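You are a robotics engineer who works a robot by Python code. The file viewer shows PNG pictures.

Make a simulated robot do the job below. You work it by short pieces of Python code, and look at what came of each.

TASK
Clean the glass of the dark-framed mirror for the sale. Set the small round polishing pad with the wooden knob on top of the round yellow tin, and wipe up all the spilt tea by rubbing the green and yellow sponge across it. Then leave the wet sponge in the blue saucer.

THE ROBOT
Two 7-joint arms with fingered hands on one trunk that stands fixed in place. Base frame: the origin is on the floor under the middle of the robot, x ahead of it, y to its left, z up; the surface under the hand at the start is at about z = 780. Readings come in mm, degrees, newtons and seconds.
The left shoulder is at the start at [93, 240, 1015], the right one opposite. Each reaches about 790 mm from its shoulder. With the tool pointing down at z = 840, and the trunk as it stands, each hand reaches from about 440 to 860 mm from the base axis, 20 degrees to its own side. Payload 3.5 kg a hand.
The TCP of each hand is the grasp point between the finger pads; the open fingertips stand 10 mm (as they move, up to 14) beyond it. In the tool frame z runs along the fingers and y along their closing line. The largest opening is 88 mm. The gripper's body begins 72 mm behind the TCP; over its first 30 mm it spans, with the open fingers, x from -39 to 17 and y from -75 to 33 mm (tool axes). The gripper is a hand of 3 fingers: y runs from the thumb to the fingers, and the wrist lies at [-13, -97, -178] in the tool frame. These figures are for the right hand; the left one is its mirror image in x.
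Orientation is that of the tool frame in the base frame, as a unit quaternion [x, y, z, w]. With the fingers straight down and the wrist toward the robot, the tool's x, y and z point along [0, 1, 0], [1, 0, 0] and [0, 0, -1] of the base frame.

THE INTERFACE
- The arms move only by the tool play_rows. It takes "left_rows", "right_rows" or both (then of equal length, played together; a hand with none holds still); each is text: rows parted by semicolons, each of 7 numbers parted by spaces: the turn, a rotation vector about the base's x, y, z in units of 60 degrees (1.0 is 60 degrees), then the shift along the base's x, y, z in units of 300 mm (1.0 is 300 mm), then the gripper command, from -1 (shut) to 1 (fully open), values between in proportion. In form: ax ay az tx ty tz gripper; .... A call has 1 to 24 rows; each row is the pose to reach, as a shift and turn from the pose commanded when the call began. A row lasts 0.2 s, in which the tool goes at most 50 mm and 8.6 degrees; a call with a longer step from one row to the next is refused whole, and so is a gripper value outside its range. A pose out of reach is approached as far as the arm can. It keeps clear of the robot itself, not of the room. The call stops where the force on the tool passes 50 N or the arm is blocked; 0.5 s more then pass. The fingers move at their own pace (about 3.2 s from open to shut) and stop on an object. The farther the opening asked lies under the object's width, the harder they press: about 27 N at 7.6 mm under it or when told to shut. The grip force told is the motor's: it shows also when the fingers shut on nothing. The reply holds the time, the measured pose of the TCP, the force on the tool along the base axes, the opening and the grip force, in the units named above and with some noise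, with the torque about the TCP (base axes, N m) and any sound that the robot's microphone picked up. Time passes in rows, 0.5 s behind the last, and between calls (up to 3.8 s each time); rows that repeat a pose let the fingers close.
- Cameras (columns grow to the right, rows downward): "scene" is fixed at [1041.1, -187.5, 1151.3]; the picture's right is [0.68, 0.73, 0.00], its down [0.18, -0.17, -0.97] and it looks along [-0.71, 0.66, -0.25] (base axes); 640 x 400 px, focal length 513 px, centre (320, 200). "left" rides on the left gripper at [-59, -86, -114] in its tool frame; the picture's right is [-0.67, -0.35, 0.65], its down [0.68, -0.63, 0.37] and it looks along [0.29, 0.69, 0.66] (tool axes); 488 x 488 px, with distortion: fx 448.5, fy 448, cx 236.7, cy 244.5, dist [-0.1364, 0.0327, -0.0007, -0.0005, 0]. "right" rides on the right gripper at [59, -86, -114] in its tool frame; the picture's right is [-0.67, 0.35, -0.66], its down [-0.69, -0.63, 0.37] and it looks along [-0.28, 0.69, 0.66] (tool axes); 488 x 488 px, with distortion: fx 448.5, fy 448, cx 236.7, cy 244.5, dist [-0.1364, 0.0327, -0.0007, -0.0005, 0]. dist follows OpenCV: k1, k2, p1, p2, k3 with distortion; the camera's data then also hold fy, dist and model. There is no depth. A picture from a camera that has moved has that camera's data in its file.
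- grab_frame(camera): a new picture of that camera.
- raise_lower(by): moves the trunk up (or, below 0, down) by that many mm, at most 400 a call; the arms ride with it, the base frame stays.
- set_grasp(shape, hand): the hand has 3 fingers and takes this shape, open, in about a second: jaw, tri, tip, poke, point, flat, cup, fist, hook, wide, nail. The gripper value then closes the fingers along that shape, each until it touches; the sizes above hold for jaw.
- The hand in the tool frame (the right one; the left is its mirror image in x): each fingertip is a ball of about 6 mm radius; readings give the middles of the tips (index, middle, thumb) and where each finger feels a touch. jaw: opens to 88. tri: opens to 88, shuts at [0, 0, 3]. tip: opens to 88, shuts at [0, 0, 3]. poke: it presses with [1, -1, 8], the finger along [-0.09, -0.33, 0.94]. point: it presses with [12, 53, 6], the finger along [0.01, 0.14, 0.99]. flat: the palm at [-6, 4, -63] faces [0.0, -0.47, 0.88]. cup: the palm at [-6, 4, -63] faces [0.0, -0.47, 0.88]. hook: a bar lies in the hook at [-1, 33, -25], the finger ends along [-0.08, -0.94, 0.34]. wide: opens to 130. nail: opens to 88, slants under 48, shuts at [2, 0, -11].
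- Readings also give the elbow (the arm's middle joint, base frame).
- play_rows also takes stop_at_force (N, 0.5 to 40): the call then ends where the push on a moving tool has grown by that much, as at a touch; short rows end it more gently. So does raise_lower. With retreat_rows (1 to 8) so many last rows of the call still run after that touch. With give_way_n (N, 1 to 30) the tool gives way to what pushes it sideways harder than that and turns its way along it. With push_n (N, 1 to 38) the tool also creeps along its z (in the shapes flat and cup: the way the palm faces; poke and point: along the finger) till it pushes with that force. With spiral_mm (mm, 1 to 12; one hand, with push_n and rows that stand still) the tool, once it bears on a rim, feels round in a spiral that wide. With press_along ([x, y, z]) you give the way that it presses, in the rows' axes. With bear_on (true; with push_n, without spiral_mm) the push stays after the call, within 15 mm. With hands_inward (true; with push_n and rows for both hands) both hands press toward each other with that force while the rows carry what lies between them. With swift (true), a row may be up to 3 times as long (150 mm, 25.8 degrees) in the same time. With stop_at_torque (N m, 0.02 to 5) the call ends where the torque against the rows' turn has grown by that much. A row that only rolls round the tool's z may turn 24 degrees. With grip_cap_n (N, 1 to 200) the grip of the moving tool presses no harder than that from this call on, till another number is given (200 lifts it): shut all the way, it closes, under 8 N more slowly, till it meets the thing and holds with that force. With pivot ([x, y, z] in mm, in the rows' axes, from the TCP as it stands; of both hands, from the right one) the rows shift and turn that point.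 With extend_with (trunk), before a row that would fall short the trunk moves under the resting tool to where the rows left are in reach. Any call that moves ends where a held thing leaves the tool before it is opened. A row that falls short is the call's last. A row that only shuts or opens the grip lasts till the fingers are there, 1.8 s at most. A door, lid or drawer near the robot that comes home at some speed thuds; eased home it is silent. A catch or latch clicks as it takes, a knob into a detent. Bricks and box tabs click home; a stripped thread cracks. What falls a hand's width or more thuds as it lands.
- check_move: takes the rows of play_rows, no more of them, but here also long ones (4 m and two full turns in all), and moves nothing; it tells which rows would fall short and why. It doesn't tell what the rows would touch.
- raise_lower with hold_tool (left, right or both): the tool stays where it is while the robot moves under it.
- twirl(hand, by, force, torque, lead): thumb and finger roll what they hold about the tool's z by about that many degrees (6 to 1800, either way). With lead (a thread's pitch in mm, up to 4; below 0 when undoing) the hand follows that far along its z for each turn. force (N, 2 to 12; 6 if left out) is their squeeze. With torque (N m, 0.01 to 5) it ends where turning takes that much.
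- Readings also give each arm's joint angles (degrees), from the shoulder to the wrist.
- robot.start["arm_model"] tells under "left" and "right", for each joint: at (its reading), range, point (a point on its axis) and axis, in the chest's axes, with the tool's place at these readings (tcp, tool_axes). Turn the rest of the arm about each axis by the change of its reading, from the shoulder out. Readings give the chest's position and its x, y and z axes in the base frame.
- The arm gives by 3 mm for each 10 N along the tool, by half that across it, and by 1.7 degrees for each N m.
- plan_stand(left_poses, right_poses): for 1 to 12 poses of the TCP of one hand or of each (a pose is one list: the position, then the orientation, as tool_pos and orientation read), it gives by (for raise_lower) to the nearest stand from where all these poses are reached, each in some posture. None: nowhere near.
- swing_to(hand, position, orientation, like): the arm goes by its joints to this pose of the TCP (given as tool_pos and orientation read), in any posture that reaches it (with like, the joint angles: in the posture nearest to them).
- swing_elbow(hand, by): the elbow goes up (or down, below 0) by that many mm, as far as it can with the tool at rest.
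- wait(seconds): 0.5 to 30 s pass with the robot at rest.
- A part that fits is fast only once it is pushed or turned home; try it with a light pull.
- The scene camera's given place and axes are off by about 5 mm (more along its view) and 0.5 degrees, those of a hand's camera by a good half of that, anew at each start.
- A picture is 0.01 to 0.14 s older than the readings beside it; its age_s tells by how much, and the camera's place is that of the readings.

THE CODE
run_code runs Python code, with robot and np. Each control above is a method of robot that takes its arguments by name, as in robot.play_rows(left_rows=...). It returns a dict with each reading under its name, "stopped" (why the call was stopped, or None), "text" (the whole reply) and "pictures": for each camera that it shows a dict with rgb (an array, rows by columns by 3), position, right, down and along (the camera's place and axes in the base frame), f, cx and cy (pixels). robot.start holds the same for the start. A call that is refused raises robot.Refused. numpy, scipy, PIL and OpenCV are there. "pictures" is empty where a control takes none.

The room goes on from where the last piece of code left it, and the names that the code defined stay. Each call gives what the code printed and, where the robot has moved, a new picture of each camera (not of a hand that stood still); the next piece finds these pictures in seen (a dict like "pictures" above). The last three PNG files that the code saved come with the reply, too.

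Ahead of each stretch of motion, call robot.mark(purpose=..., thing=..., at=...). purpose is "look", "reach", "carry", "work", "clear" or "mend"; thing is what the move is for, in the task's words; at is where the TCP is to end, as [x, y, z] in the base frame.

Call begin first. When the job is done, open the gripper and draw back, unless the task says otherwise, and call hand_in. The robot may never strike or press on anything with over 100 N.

Request:
begin()

```text
The code runs in /workdir/runs/start0.
clock: 0.0
left_tool_pos: [377.9, 434.7, 1065.2]
left_orientation: [0.708, 0.706, 0.0, 0.0]
left_contact_force: [0.2, 0.1, 0.8]
left_torque: [0.0, -0.02, 0.0]
left_finger_gap: 87.5
left_gripper_force: 0.1
left_shape: jaw
left_fingertips: [[-5.0, 49.0, 1.5], [8.8, 49.6, 2.3], [-0.1, -49.8, 0.8]]
left_joint angles: [-22.5, 90.6, 86.4, 116.2, 140.1, -118.6, 65.1]
left_elbow: [86.0, 539.0, 1052.4]
right_tool_pos: [460.8, 76.0, 1084.8]
right_orientation: [0.707, 0.707, -0.001, 0.0]
right_contact_force: [0.2, -0.4, -0.6]
right_torque: [0.01, 0.04, 0.01]
right_finger_gap: 87.4
right_gripper_force: 0.1
right_shape: jaw
right_fingertips: [[4.8, 49.4, 2.4], [-8.7, 50.4, 3.4], [-1.0, -49.4, 0.7]]
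right_joint angles: [155.0, 37.2, -89.2, 95.4, -109.8, 100.5, -121.2]
right_elbow: [319.9, -223.0, 1269.8]
trunk travel left (down, up): [-111.0, 343.0]
chest position: [65.0, 2.1, 1021.6]
chest axes: [[0.9515, -0.0006, -0.3078], [0.0, 1.0, -0.0019], [0.3078, 0.0018, 0.9515]]
at 0 s; pictures: scene, right, left
```

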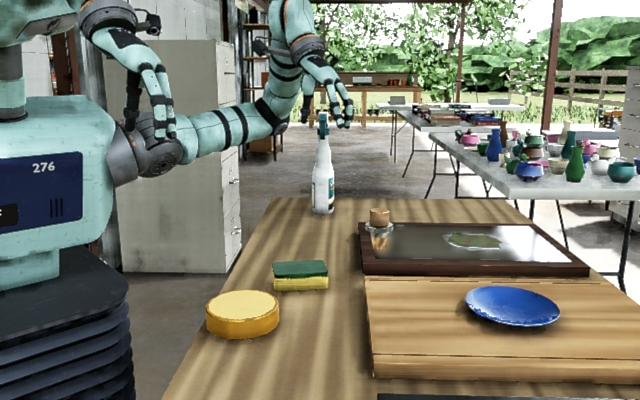

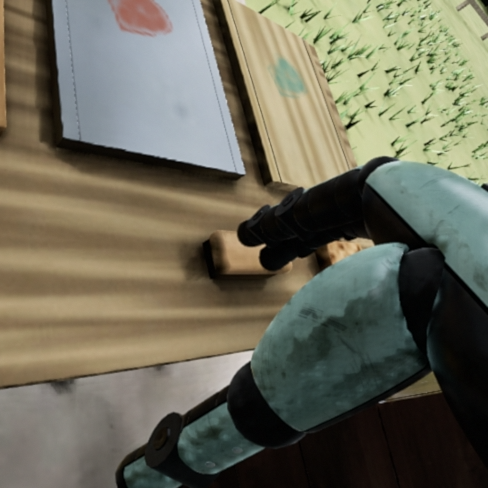

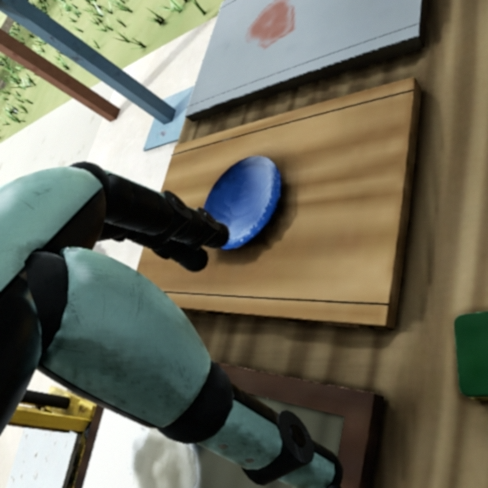

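```python
from PIL import Image
import cv2
S=robot.start
print(S.keys())
for k,p in S['pictures'].items():
    print(k,{a:(b if a!='rgb' else b.shape) for a,b in p.items()})
print(S['arm_model'])
im=Image.fromarray(S['pictures']['scene']['rgb'])
im.resize((1920,1200),Image.LANCZOS).save('s.png')
im.crop((340,190,620,340)).resize((1680,900),Image.BICUBIC).save('s2.png')
im.crop((190,240,350,360)).resize((1280,960),Image.BICUBIC).save('s3.png')
```

```text
dict_keys(['stopped', 'text', 'clock', 'left_tool_pos', 'left_orientation', 'left_contact_force', 'left_torque', 'left_finger_gap', 'left_gripper_force', 'left_shape', 'left_fingertips', 'left_joint angles', 'left_elbow', 'right_tool_pos', 'right_orientation', 'right_contact_force', 'right_torque', 'right_finger_gap', 'right_gripper_force', 'right_shape', 'right_fingertips', 'right_joint angles', 'right_elbow', 'trunk travel left (down, up)', 'chest position', 'chest axes', 'pictures', 'arm_model'])
scene {'position': array([1041.1, -187.5, 1151.3]), 'right': array([0.6798, 0.7334, 0.    ]), 'down': array([ 0.1815, -0.1682, -0.9689]), 'along': array([-0.7106,  0.6586, -0.2474]), 'f': 513.2, 'cx': 320.0, 'cy': 200.0, 'age_s': 0.041, 'rgb': (400, 640, 3)}
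right {'position': array([ 374.6,  134.6, 1199.2]), 'right': array([ 0.3491, -0.6697,  0.6555]), 'down': array([-0.6299, -0.6856, -0.365 ]), 'along': array([ 0.6938, -0.2854, -0.6612]), 'f': 448.5, 'cx': 236.7, 'cy': 244.5, 'fy': 448.0, 'dist': array([-0.1364,  0.0327, -0.0007, -0.0005,  0.    ]), 'model': 'radial', 'age_s': 0.021, 'rgb': (488, 488, 3)}
left {'position': array([ 293.3,  376. , 1178.6]), 'right': array([-0.3521, -0.67  , -0.6535]), 'down': array([-0.6297,  0.6862, -0.3641]), 'along': array([ 0.6925,  0.2833, -0.6635]), 'f': 448.5, 'cx': 236.7, 'cy': 244.5, 'fy': 448.0, 'dist': array([-0.1364,  0.0327, -0.0007, -0.0005,  0.    ]), 'model': 'radial', 'age_s': 0.043, 'rgb': (488, 488, 3)}
{'left': {'at': [-22.55, 90.55, 86.4, 116.2, 140.08, -118.55, 65.08], 'range': [[-66.0, 170.0], [-23.0, 147.0], [-147.0, 147.0], [2.0, 144.0], [-164.0, 164.0], [-164.0, 164.0], [-172.0, 172.0]], 'point': [[36.3, 171.1, 0.7], [28.6, 238.0, 2.3], [18.6, 327.8, 5.2], [7.5, 537.7, 38.1], [49.1, 525.0, 123.6], [132.1, 442.8, 279.0], [177.2, 442.9, 247.5]], 'axis': [[0.0015, -0.9548, -0.2972], [0.9247, 0.1145, -0.3631], [0.1105, -0.9934, -0.0319], [0.9, 0.1136, -0.4208], [-0.4271, 0.4227, -0.7993], [-0.8597, -0.3637, -0.3586], [-0.8199, -0.0018, 0.5726]], 'slides': [False, False, False, False, False, False, False], 'tcp': [279.4, 430.6, 139.9], 'tool_axes': [[0.0001, 1.0, 0.0033], [0.9507, -0.0011, 0.3102], [0.3102, 0.0031, -0.9507]]}, 'right': {'at': [155.02, 37.17, -89.24, 95.37, -109.82, 100.45, -121.2], 'range': [[-66.0, 170.0], [-23.0, 147.0], [-147.0, 147.0], [2.0, 144.0], [-164.0, 164.0], [-164.0, 164.0], [-172.0, 172.0]], 'point': [[36.5, -174.9, 0.1], [44.8, -231.1, 36.3], [80.4, -238.0, 119.1], [167.2, -225.5, 312.9], [187.5, -134.1, 333.8], [205.8, 59.1, 322.1], [250.9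, 59.3, 290.6]], 'axis': [[-0.0004, -0.9559, 0.2938], [0.9079, -0.1235, -0.4006], [0.3939, -0.0761, 0.916], [-0.9097, 0.1104, 0.4003], [0.0942, 0.9938, -0.0601], [-0.0153, 0.4508, -0.8925], [0.8194, 0.0026, -0.5732]], 'slides': [False, False, False, False, False, False, False], 'tcp': [352.9, 72.4, 183.0], 'tool_axes': [[-0.0014, 1.0, 0.0025], [0.9509, 0.0005, 0.3095], [0.3095, 0.0028, -0.9509]]}}
at 0 s; pictures: s.png, s2.png, s3.png
```

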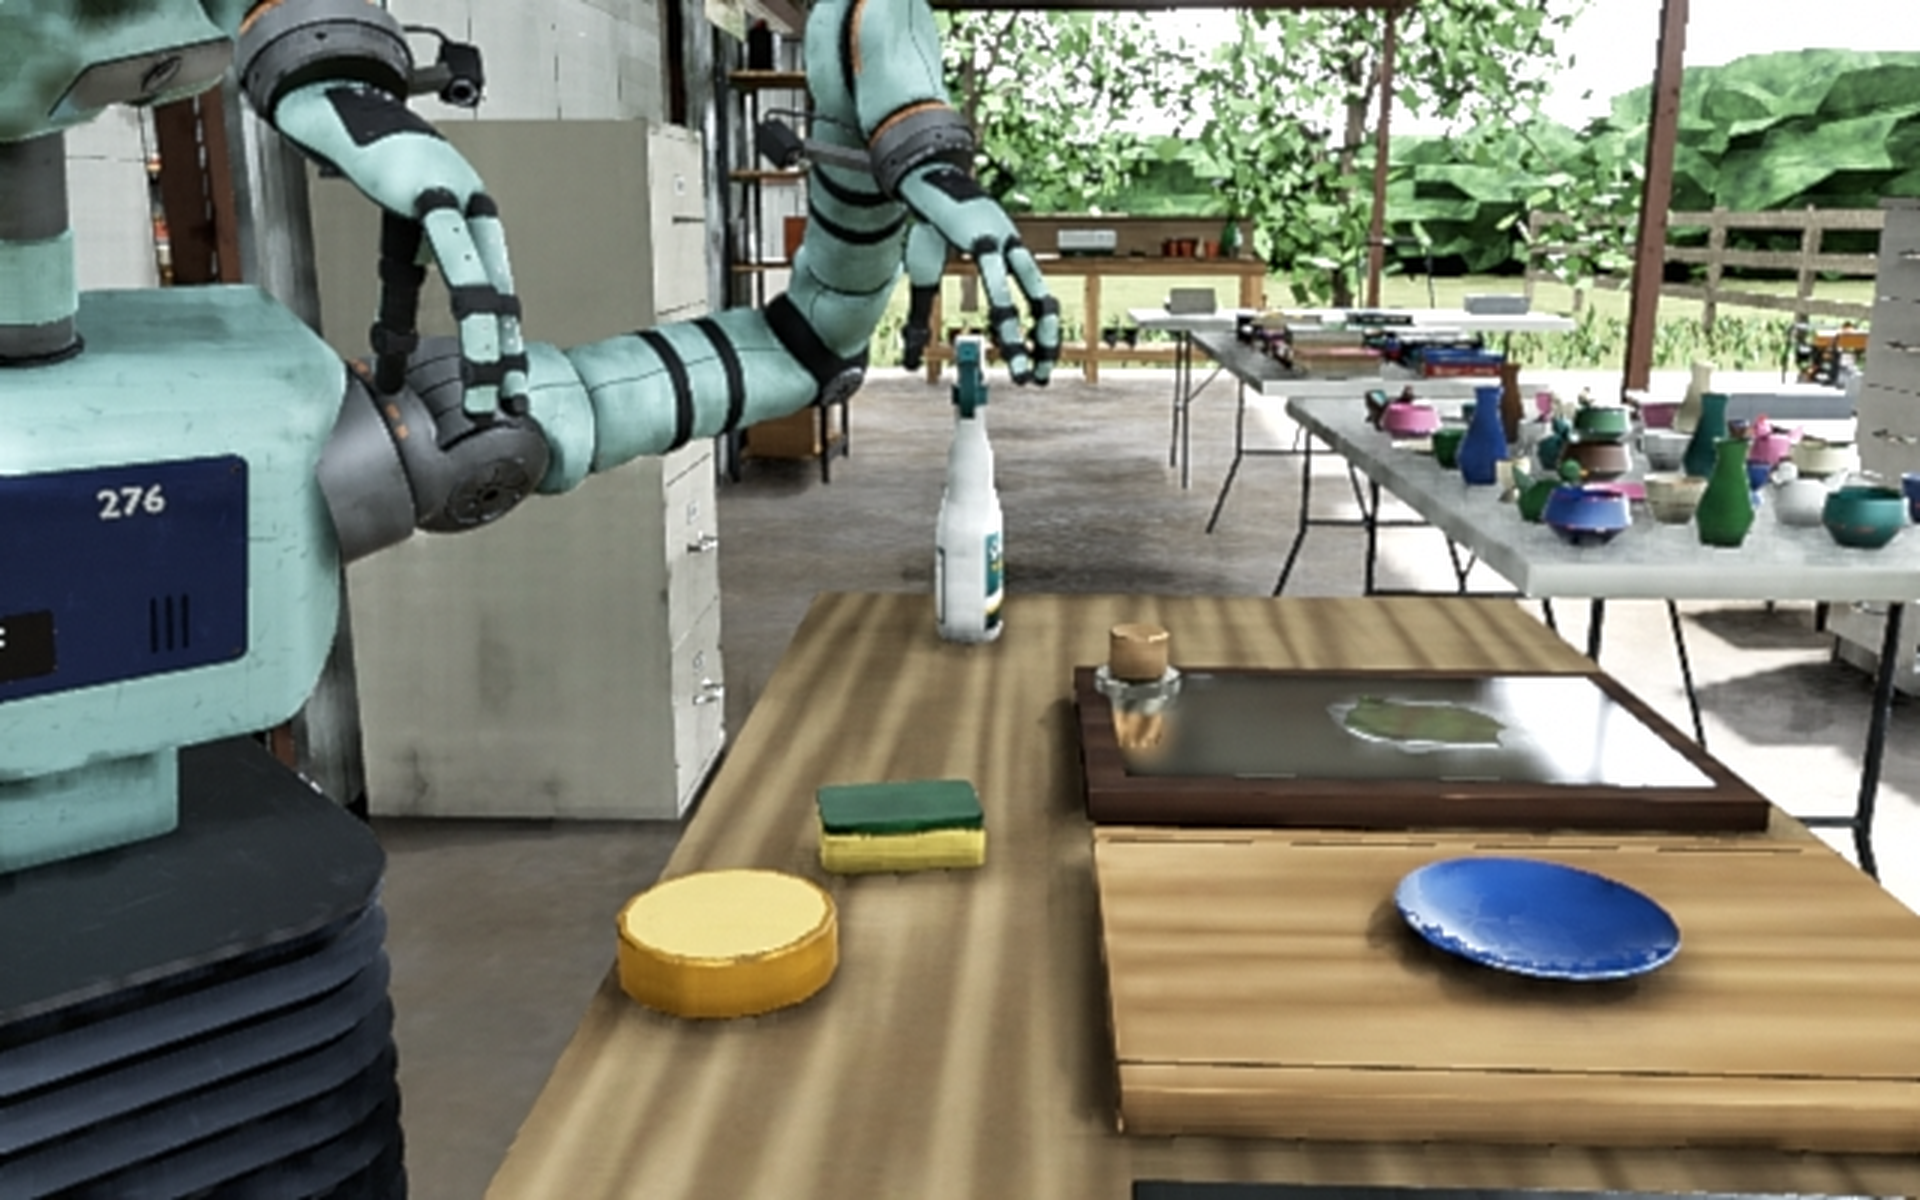

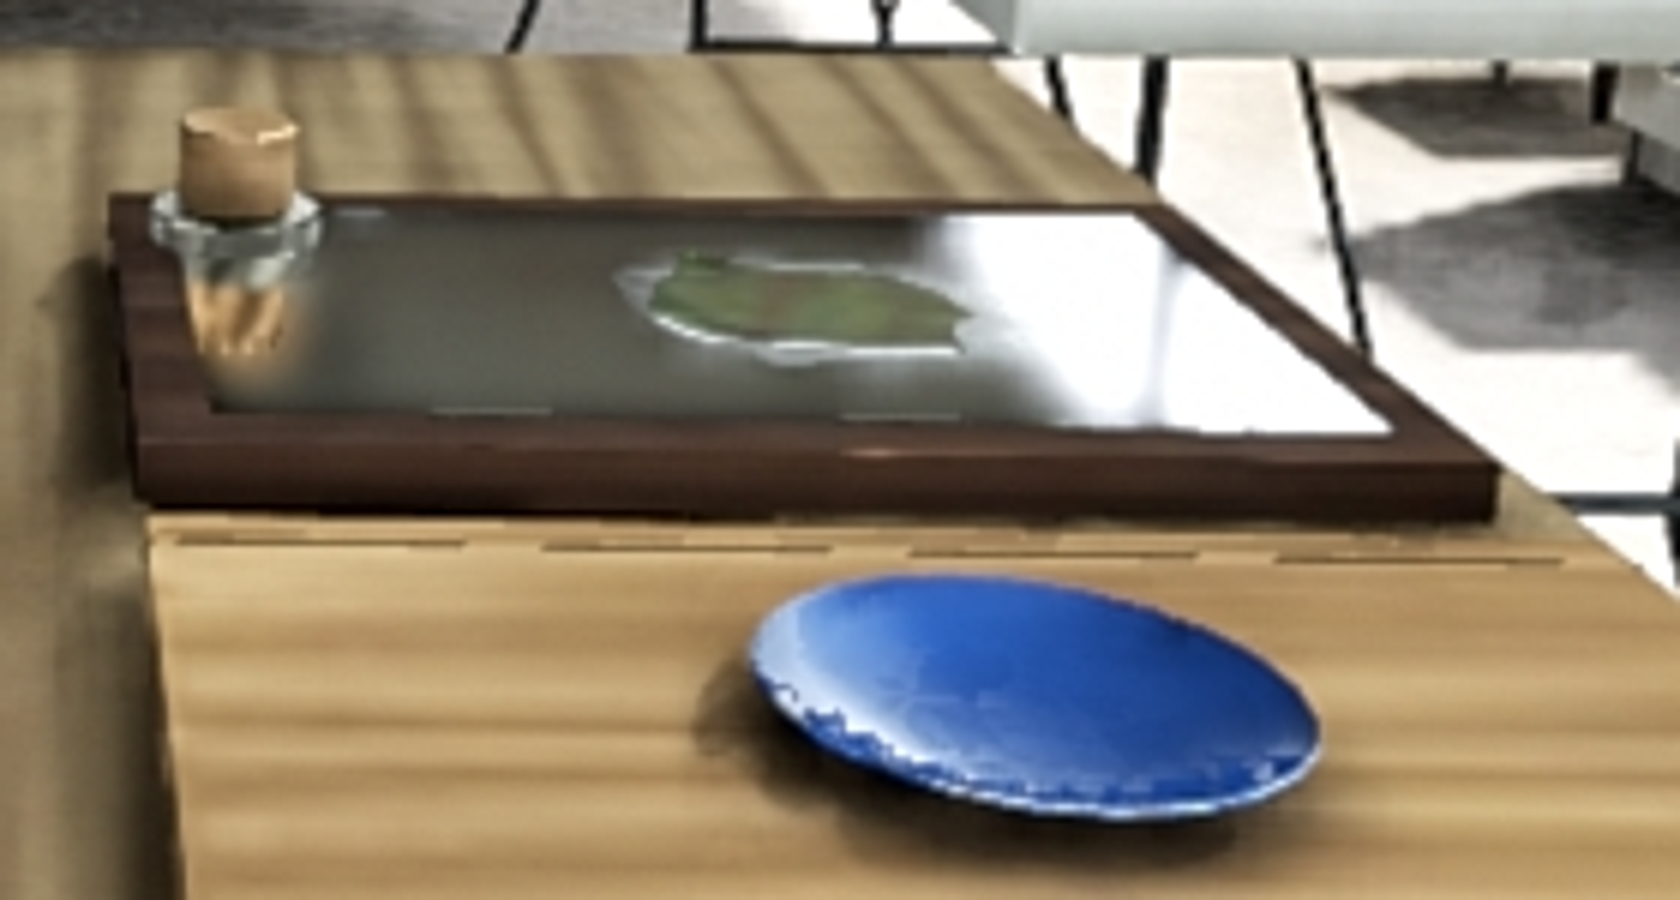

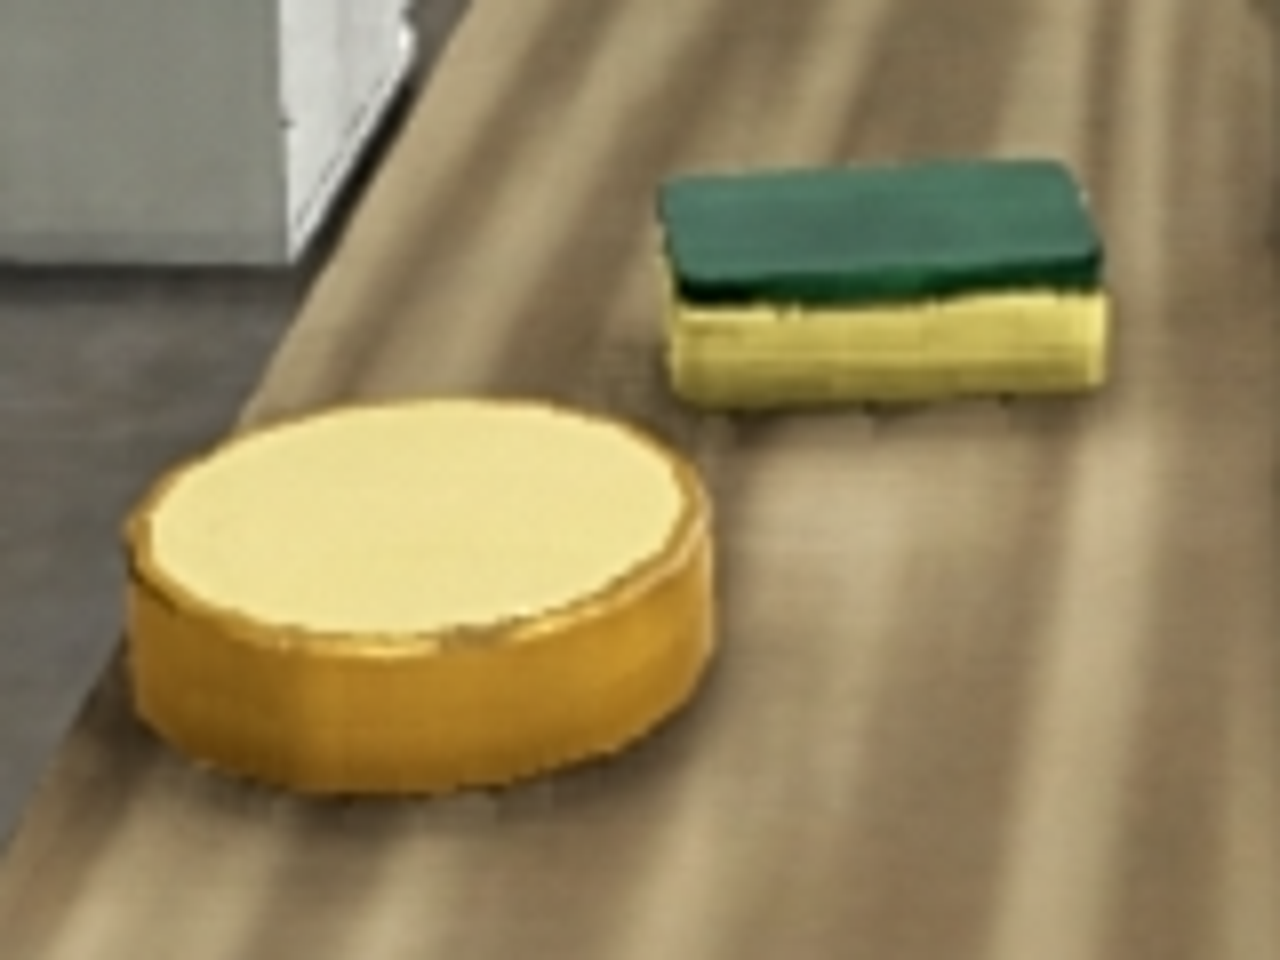

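```python
from scipy.spatial.transform import Rotation as Rot, Slerp
np.set_printoptions(precision=1,suppress=True)
def Kd(p):
    K=np.array([[p['f'],0,p['cx']],[0,p.get('fy',p['f']),p['cy']],[0,0,1.]])
    return K,np.array(p.get('dist',np.zeros(5)),float)
def ray(p,u,v):
    K,d=Kd(p)
    x,y=cv2.undistortPointsIter(np.array([[[u,v]]],float),K,d,None,None,(3,50,1e-9))[0,0]
    r=np.array(p['right'])*x+np.array(p['down'])*y+np.array(p['along'])
    return np.array(p['position'],float),r/np.linalg.norm(r)
def onz(p,u,v,z):
    o,r=ray(p,u,v); return o+r*(z-o[2])/r[2]
def proj(p,P):
    P=np.atleast_2d(np.array(P,float))-p['position']
    C=np.stack([P@p['right'],P@p['down'],P@p['along']],1)
    K,d=Kd(p)
    x=C[:,0]/C[:,2];y=C[:,1]/C[:,2];r2=x*x+y*y
    k=1+d[0]*r2+d[1]*r2*r2
    xd=x*k+2*d[2]*x*y+d[3]*(r2+2*x*x); yd=y*k+d[2]*(r2+2*y*y)+2*d[3]*x*y
    uv=np.stack([K[0,0]*xd+K[0,2],K[1,1]*yd+K[1,2]],1)
    uv[C[:,2]<=0]=-1e4
    return uv
def tri(*obs):
    A=np.zeros((3,3));b=np.zeros(3);R=[]
    for p,u,v in obs:
        o,r=ray(p,u,v);M=np.eye(3)-np.outer(r,r);A+=M;b+=M@o;R.append((o,M))
    X=np.linalg.solve(A,b)
    return X,[round(float(np.linalg.norm(M@(X-o))),1) for o,M in R]
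def crop(p,box,s,name):
    im=Image.fromarray(p['rgb']).crop(box); im.resize((im.width*s,im.height*s),Image.BICUBIC).save(name)
def ortho(p,z,x0,x1,y0,y1,s=2,name=None,grid=50):
    xs=np.arange(x0,x1,1/s);ys=np.arange(y1,y0,-1/s)
    X,Y=np.meshgrid(xs,ys)
    uv=proj(p,np.stack([X.ravel(),Y.ravel(),np.full(X.size,z)],1)).astype(np.float32)
    o=cv2.remap(p['rgb'],uv[:,0].reshape(X.shape),uv[:,1].reshape(X.shape),cv2.INTER_CUBIC)
    if grid:
        o2=o.copy()
        for x in range(int(np.ceil(x0/grid)*grid),int(x1),grid):
            cv2.line(o2,(int((x-x0)*s),0),(int((x-x0)*s),o.shape[0]),(255,0,255),1);cv2.putText(o,str(x),(int((x-x0)*s)+2,12),0,0.45,(255,255,0),1);cv2.putText(o2,str(x),(int((x-x0)*s)+2,12),0,0.45,(255,255,0),1)
        for y in range(int(np.ceil(y0/grid)*grid),int(y1),grid):
            cv2.line(o2,(0,int((y1-y)*s)),(o.shape[1],int((y1-y)*s)),(255,0,255),1);cv2.putText(o,str(y),(2,int((y1-y)*s)-2),0,0.45,(255,255,0),1);cv2.putText(o2,str(y),(2,int((y1-y)*s)-2),0,0.45,(255,255,0),1)
        o=cv2.addWeighted(o,0.6,o2,0.4,0)
    if name: Image.fromarray(o).save(name)
    return o
sc=S['pictures']['scene'];L0=S['pictures']['left'];R0=S['pictures']['right']
print('board corner near-left top',tri((sc,365,276.5),(L0,388,326)))
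print('board corner near-right top',tri((sc,373.5,363),(L0,415,79)))
print('mirror corner top',tri((sc,362.7,263),(L0,378,394)))
for n,u,v,z in [('tin top',242,305.5,808),('sponge top',300,267.5,810),('knob top',379.5,210,840),('pad',379,228,805),('bottle',323,211,780),('saucer',512,305,815),('spill',473,240,800)]:
    print(n,onz(sc,u,v,z))
ortho(sc,800,100,1000,0,1000,1.2,'o1.png')
ortho(L0,800,100,1000,0,1000,1.2,'o2.png')
crop(L0,(0,0,488,488),2,'l.png')
```

```text
board corner near-left top (array([474.5, 447.4, 795.5]), [0.9, 0.9])
board corner near-right top (array([670.1, 250.3, 797. ]), [2.4, 2.4])
mirror corner top (array([430.2, 490. , 797.2]), [1.2, 1.2])
tin top [444.1 206.5 808. ]
sponge top [391.7 366.  810. ]
knob top [306.6 678.  840. ]
pad [323.1 658.7 805. ]
bottle [ 68.1 725.3 780. ]
saucer [724.8 490.6 815. ]
spill [503.9 752.6 800. ]
at 0 s; pictures: o1.png, o2.png, l.png
```

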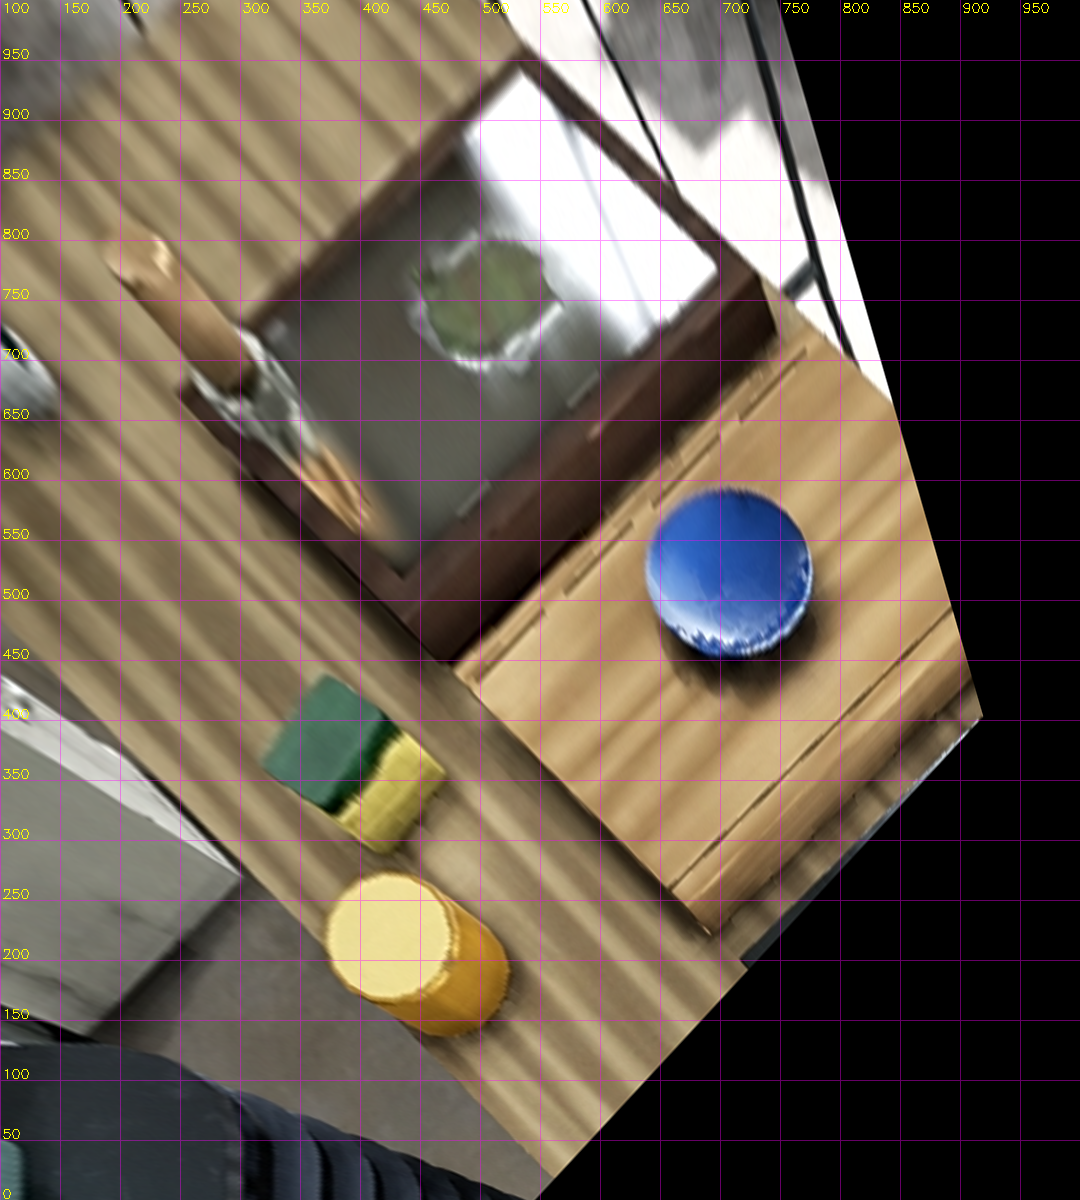

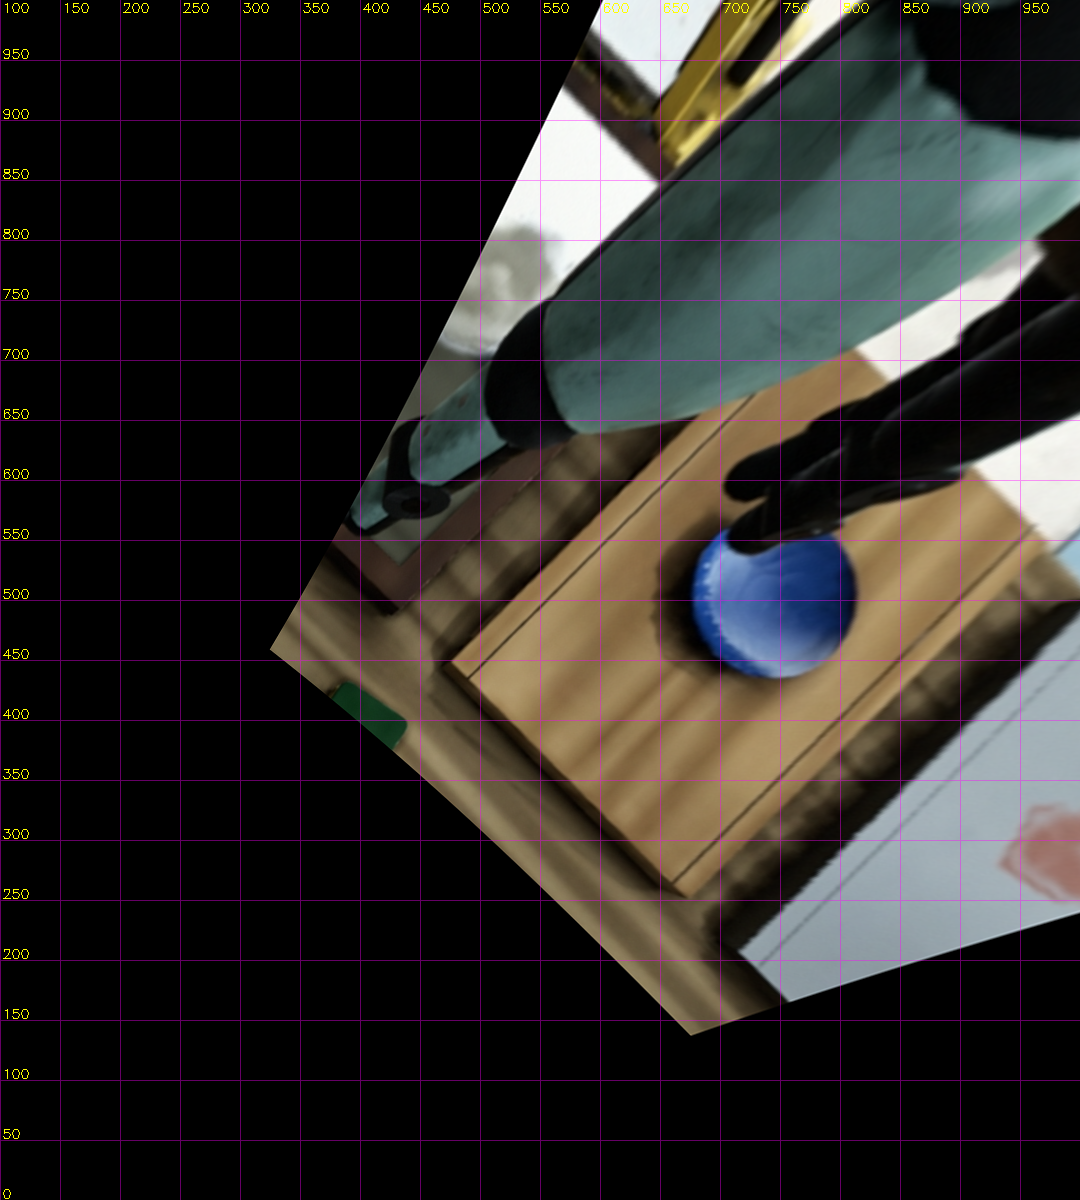

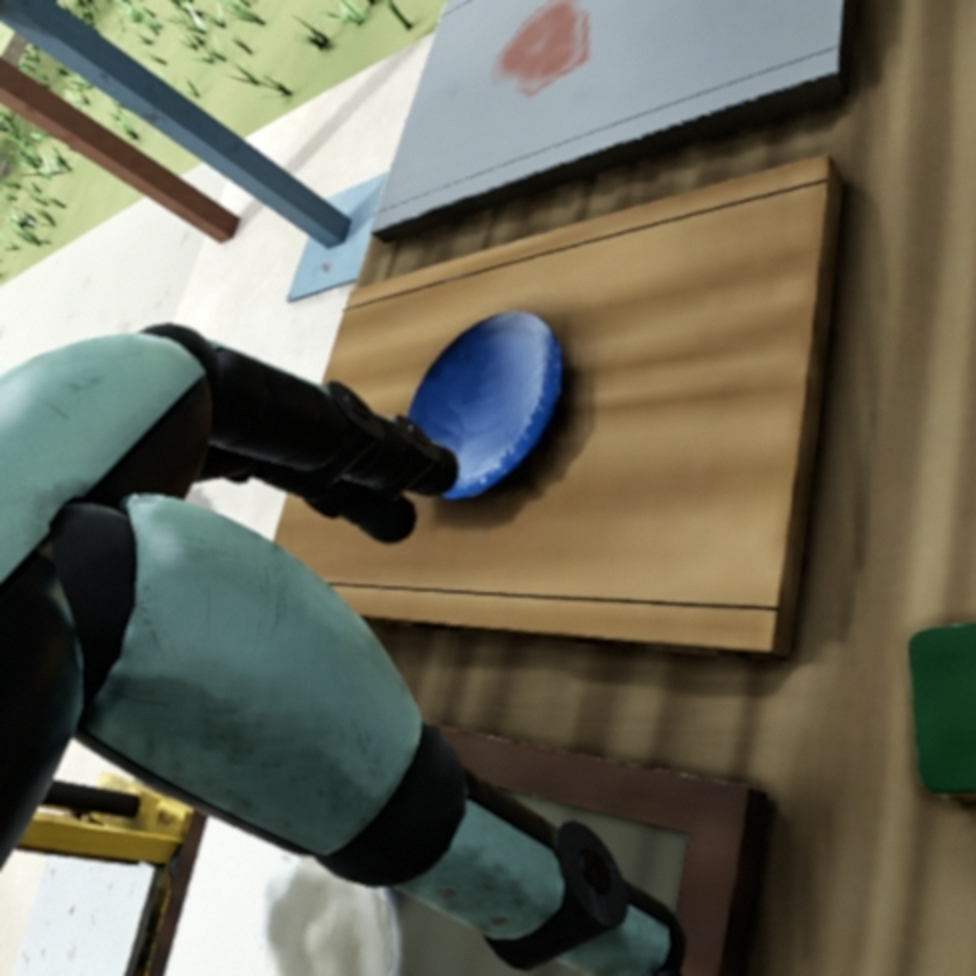

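```python
def Ryaw(deg,tilt=0):
    R0_=np.array([[0,1,0],[1,0,0],[0,0,-1.]]).T
    return Rot.from_euler('z',deg,degrees=True)*Rot.from_euler('y',-tilt,degrees=True)*Rot.from_matrix(R0_)
def tips(r,h='left'):
    return Rot.from_quat(r[h+'_orientation']).apply(np.array(r[h+'_fingertips']))+np.array(r[h+'_tool_pos'])
def overlay(p,box,s,pts,name,lines=[]):
    im=Image.fromarray(p['rgb']).crop(box); a=np.array(im.resize((im.width*s,im.height*s),Image.BICUBIC))
    f=lambda P:((proj(p,P)+0.5-np.array(box[:2]))*s-0.5)
    if len(pts):
        for u,v in f(pts): cv2.drawMarker(a,(int(round(u)),int(round(v))),(255,0,0),0,8,1)
    for l in lines:
        cv2.polylines(a,[np.round(f(l)*16).astype(np.int32)],True,(255,0,255),1,cv2.LINE_AA,4)
    Image.fromarray(a).save(name)
def circ(c,r,n=60):
    t=np.linspace(0,2*np.pi,n,endpoint=False);return np.array(c)+np.stack([r*np.cos(t),r*np.sin(t),0*t],1)
overlay(sc,(100,70,380,160),6,np.vstack([tips(S),tips(S,'right')]),'a.png')
cmdP=np.array(S['left_tool_pos']);cmdR=Rot.from_quat(S['left_orientation']);cmdG=1.0
def rows_of(path,P0=None,R0=None):
    P0=cmdP if P0 is None else P0;R0=cmdR if R0 is None else R0
    out=[]
    for P,R,g in path:
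        rv=(R*R0.inv()).as_rotvec(degrees=True)/60;t=(np.array(P)-P0)/300
        out.append(' '.join('%.5f'%v for v in [*rv,*t,g]))
    return '; '.join(out)
def chk(l):
    r=robot.check_move(left_rows=rows_of([(p,Ryaw(y),1) for p,y in l]));print(r['text']);return r
r=chk([([325,657,920],45),([325,657,825],45),([325,657,900],45),([444,206,900],-20),([444,206,835],-20),([392,366,880],-37),([392,366,800],-37),([392,366,860],-37),([440,690,820],30),([580,820,820],30),([480,850,820],30),([725,490,880],10),([725,490,830],10)])
print(r.keys())
```

```text
left hand would fall short: row 10, 11, 12 (row 10: the arm is stretched; short by 69.0 mm and 0.0 degrees; another posture of the arm reaches the last pose; with extend_with the robot looks for a place from which the rows are in reach)
left fingertips at the last pose, as now bent (base frame): [[773.0, 492.0, 830.0], [771.0, 506.0, 829.0], [674.0, 480.0, 831.0]]
dict_keys(['stopped', 'text', 'left hand would fall short', 'left fingertips at the last pose, as now bent (base frame)', 'pictures'])
at 0 s; pictures: scene, a.png
```

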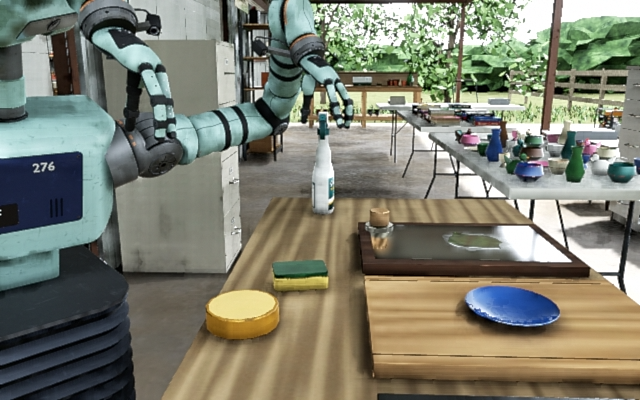

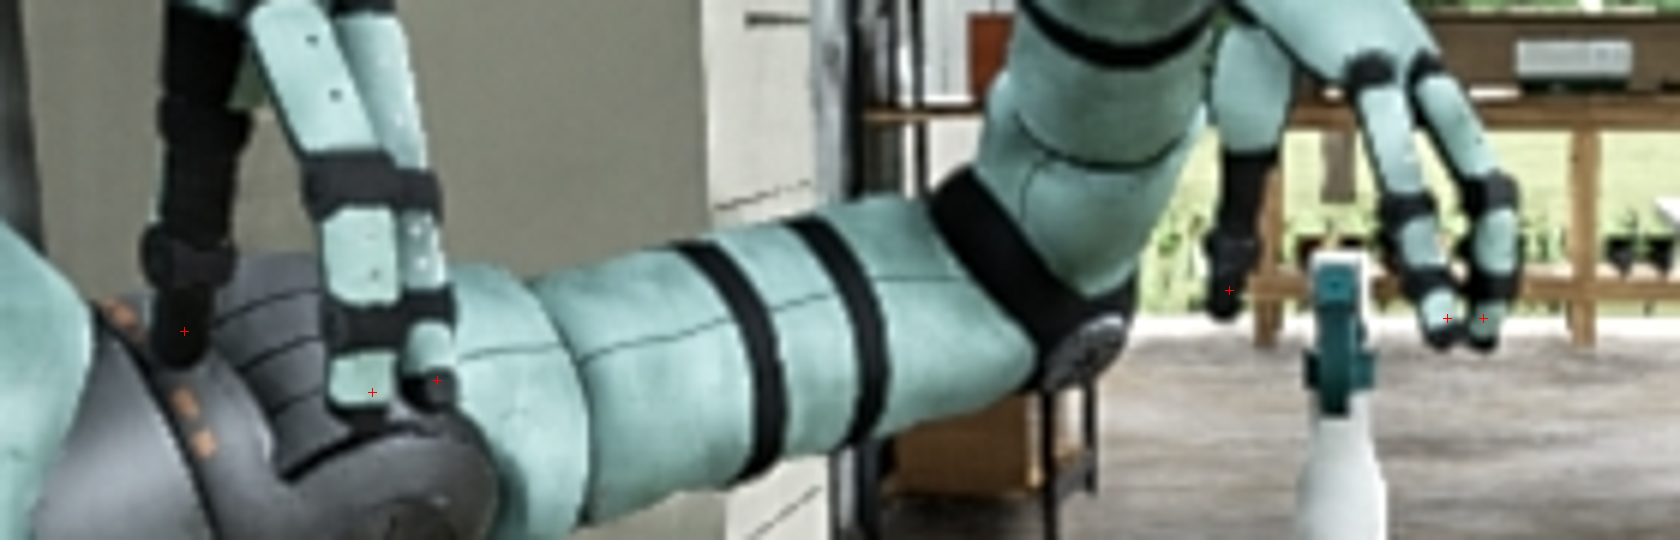

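```python
def pose(p,y,t=0): return [float(v) for v in [*p,*Ryaw(y,t).as_quat()]]
for p,y in [([535,790,815],50),([550,810,815],50),([570,830,815],50),([590,850,815],50),([480,850,815],55),([600,740,815],45),([725,495,835],20),([725,495,880],20),([392,366,800],-37),([444,206,835],-20),([444,206,835],0),([444,206,835],20),([325,657,825],45)]:
    r=robot.plan_stand(left_poses=[pose(p,y)]);print(p,y,r['text'])
r=chk([([325,657,920],45),([325,657,825],45),([325,657,900],45),([444,206,900],-20),([444,206,835],-20),([392,366,880],-37),([392,366,800],-37),([392,366,860],-37),([440,690,820],45),([535,790,820],45),([480,830,820],45),([580,750,820],45),([725,490,880],25),([725,490,830],25)])
```

```text
[535, 790, 815] 50 by: None
[550, 810, 815] 50 by: None
[570, 830, 815] 50 by: None
[590, 850, 815] 50 by: None
[480, 850, 815] 55 by: None
[600, 740, 815] 45 by: None
[725, 495, 835] 20 by: -100.0
[725, 495, 880] 20 by: None
[392, 366, 800] -37 by: 0.0
[444, 206, 835] -20 by: 0.0
[444, 206, 835] 0 by: 0.0
[444, 206, 835] 20 by: 0.0
[325, 657, 825] 45 by: 0.0
left hand would fall short: row 10, 11, 12 (row 10: the arm is stretched; short by 6.0 mm and 0.0 degrees; another posture of the arm reaches the last pose; with extend_with the robot looks for a place from which the rows are in reach)
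left fingertips at the last pose, as now bent (base frame): [[770.0, 505.0, 830.0], [765.0, 518.0, 829.0], [678.0, 468.0, 831.0]]
at 0 s; pictures: scene
```

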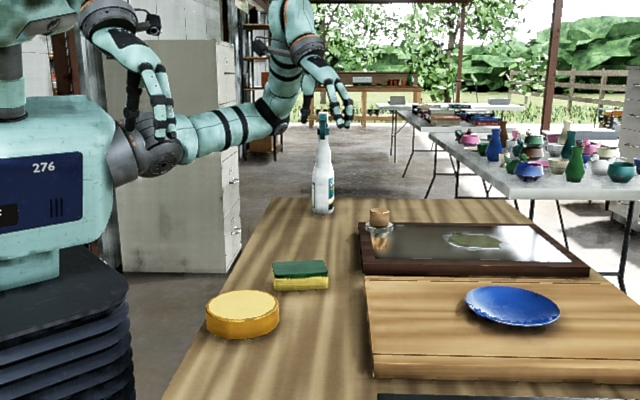

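```python
AM=S['arm_model']['left']
def fk(q,chest=None,AM=AM):
    cp=np.array((chest or S)['chest position']);ca=np.array((chest or S)['chest axes']).T
    R=np.eye(3);t=np.zeros(3);pts=[]
    for i in range(7):
        a=np.array(AM['axis'][i]);a=a/np.linalg.norm(a);p=np.array(AM['point'][i])
        pts.append(cp+ca@(R@p+t))
        Ri=Rot.from_rotvec(a*np.radians(q[i]-AM['at'][i])).as_matrix()
        t=R@(p-Ri@p)+t;R=R@Ri
    return cp+ca@(R@np.array(AM['tcp'])+t),ca@R@np.array(AM['tool_axes']).T,np.array(pts)
print(fk(AM['at']))
def far(ang,z,yaw,tilt):
    d=np.array([np.cos(np.radians(ang)),np.sin(np.radians(ang)),0]);o=np.array([93,240,z])
    r=robot.check_move(left_rows=rows_of([(o+d*550,Ryaw(yaw,tilt),1),(o+d*850,Ryaw(yaw,tilt),1)]))
    return r['text'].split('\n')[0]
for a,z,y,t in [(51,815,51,0),(51,815,35,0),(51,815,65,0),(51,815,51,8),(51,815,51,15),(51,860,51,0),(22,835,22,0),(22,880,22,0)]:
    print(a,z,y,t,far(a,z,y,t))
for a in (51,22,0):
  d=np.array([np.cos(np.radians(a)),np.sin(np.radians(a)),0]);o=np.array([93,240,815])
  print(a,[(D,robot.plan_stand(left_poses=[pose(o+d*D,a)])['by']) for D in range(640,740,10)])
```

```text
(array([ 373.9,  432.8, 1067.9]), array([[ 0.,  1.,  0.],
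       [ 1., -0.,  0.],
       [ 0.,  0., -1.]]), array([[  99.8,  173.2, 1010.8],
       [  92.9,  240.1, 1014.5],
       [  84.3,  329.9, 1020.2],
       [  83.9,  539.9, 1054.5],
       [ 149.8,  527.3, 1123.1],
       [ 276.6,  445.3, 1245.6],
       [ 309.8,  445.3, 1201.7]]))
51 815 51 0 left hand would fall short: row 2 (row 2: the arm is stretched; short by 148.0 mm and 0.0 degrees; no clear posture reaches the last pose from here; with extend_with the robot looks for a place from which the rows are in reach)
51 815 35 0 left hand would fall short: row 2 (row 2: the arm is stretched; short by 157.0 mm and 0.0 degrees; no clear posture reaches the last pose from here; with extend_with the robot looks for a place from which the rows are in reach)
51 815 65 0 left hand would fall short: row 2 (row 2: the arm is stretched; short by 146.0 mm and 0.0 degrees; no clear posture reaches the last pose from here; with extend_with the robot looks for a place from which the rows are in reach)
51 815 51 8 left hand would fall short: row 2 (row 2: the arm is stretched; short by 125.0 mm and 0.0 degrees; no clear posture reaches the last pose from here; with extend_with the robot looks for a place from which the rows are in reach)
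51 815 51 15 left hand would fall short: row 2 (row 2: the arm is stretched; short by 107.0 mm and 0.0 degrees; no clear posture reaches the last pose from here; with extend_with the robot looks for a place from which the rows are in reach)
51 860 51 0 left hand would fall short: row 2 (row 2: the arm is stretched; short by 148.0 mm and 0.0 degrees; no clear posture reaches the last pose from here; with extend_with the robot looks for a place from which the rows are in reach)
22 835 22 0 left hand would fall short: row 2 (row 2: the arm is stretched; short by 135.0 mm and 0.0 degrees; no clear posture reaches the last pose from here; with extend_with the robot looks for a place from which the rows are in reach)
22 880 22 0 left hand would fall short: row 2 (row 2: the arm is stretched; short by 136.0 mm and 0.0 degrees; no clear posture reaches the last pose from here; with extend_with the robot looks for a place from which the rows are in reach)
51 [(640, -100.0), (650, -100.0), (660, -100.0), (670, -100.0), (680, None), (690, None), (700, None), (710, None), (720, None), (730, None)]
22 [(640, -100.0), (650, -100.0), (660, -100.0), (670, -100.0), (680, -100.0), (690, -100.0), (700, None), (710, None), (720, None), (730, None)]
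0 [(640, -100.0), (650, -100.0), (660, -100.0), (670, -100.0), (680, -100.0), (690, -100.0), (700, -100.0), (710, None), (720, None), (730, None)]
at 0 s; pictures: scene
```

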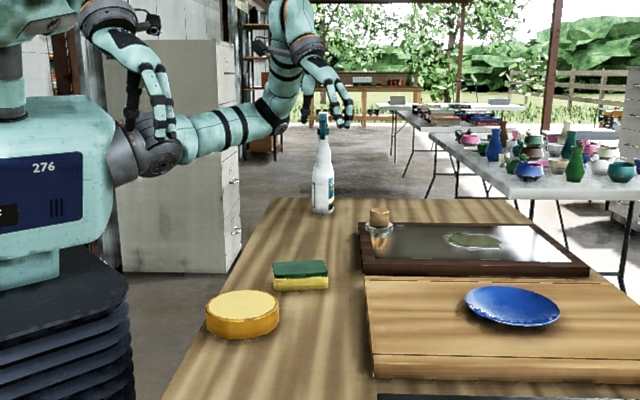

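```python
for a in (51,0):
  d=np.array([np.cos(np.radians(a)),np.sin(np.radians(a)),0]);o=np.array([93,240,815])
  print(a,[(D,robot.plan_stand(left_poses=[pose(o+d*D,a)])['by']) for D in range(540,660,10)])
print(robot.plan_stand(left_poses=[pose([325,657,825],45),pose([444,206,835],0),pose([392,366,800],-37),pose([505,752,815],50),pose([725,495,835],20)])['text'])
fr=[robot.grab_frame(camera='scene') for i in range(6)]
print(fr[-1]['text'])
sca=dict(sc);sca['rgb']=np.mean([f['pictures']['scene']['rgb'] for f in fr],0).round().astype(np.uint8)
sca['cy']=201.5;sca['cx']=319.4
crop(sca,(355,200,405,260),16,'a.png')
crop(sca,(430,220,520,260),16,'b.png')
crop(sca,(265,250,335,300),16,'c.png')
```

```text
51 [(540, 0.0), (550, 0.0), (560, 0.0), (570, 0.0), (580, -100.0), (590, -100.0), (600, -100.0), (610, -100.0), (620, -100.0), (630, -100.0), (640, -100.0), (650, -100.0)]
0 [(540, 0.0), (550, 0.0), (560, 0.0), (570, 0.0), (580, -100.0), (590, -100.0), (600, -100.0), (610, -100.0), (620, -100.0), (630, -100.0), (640, -100.0), (650, -100.0)]
by: -100.0
taken
at 0 s; pictures: scene, a.png, b.png, c.png
```

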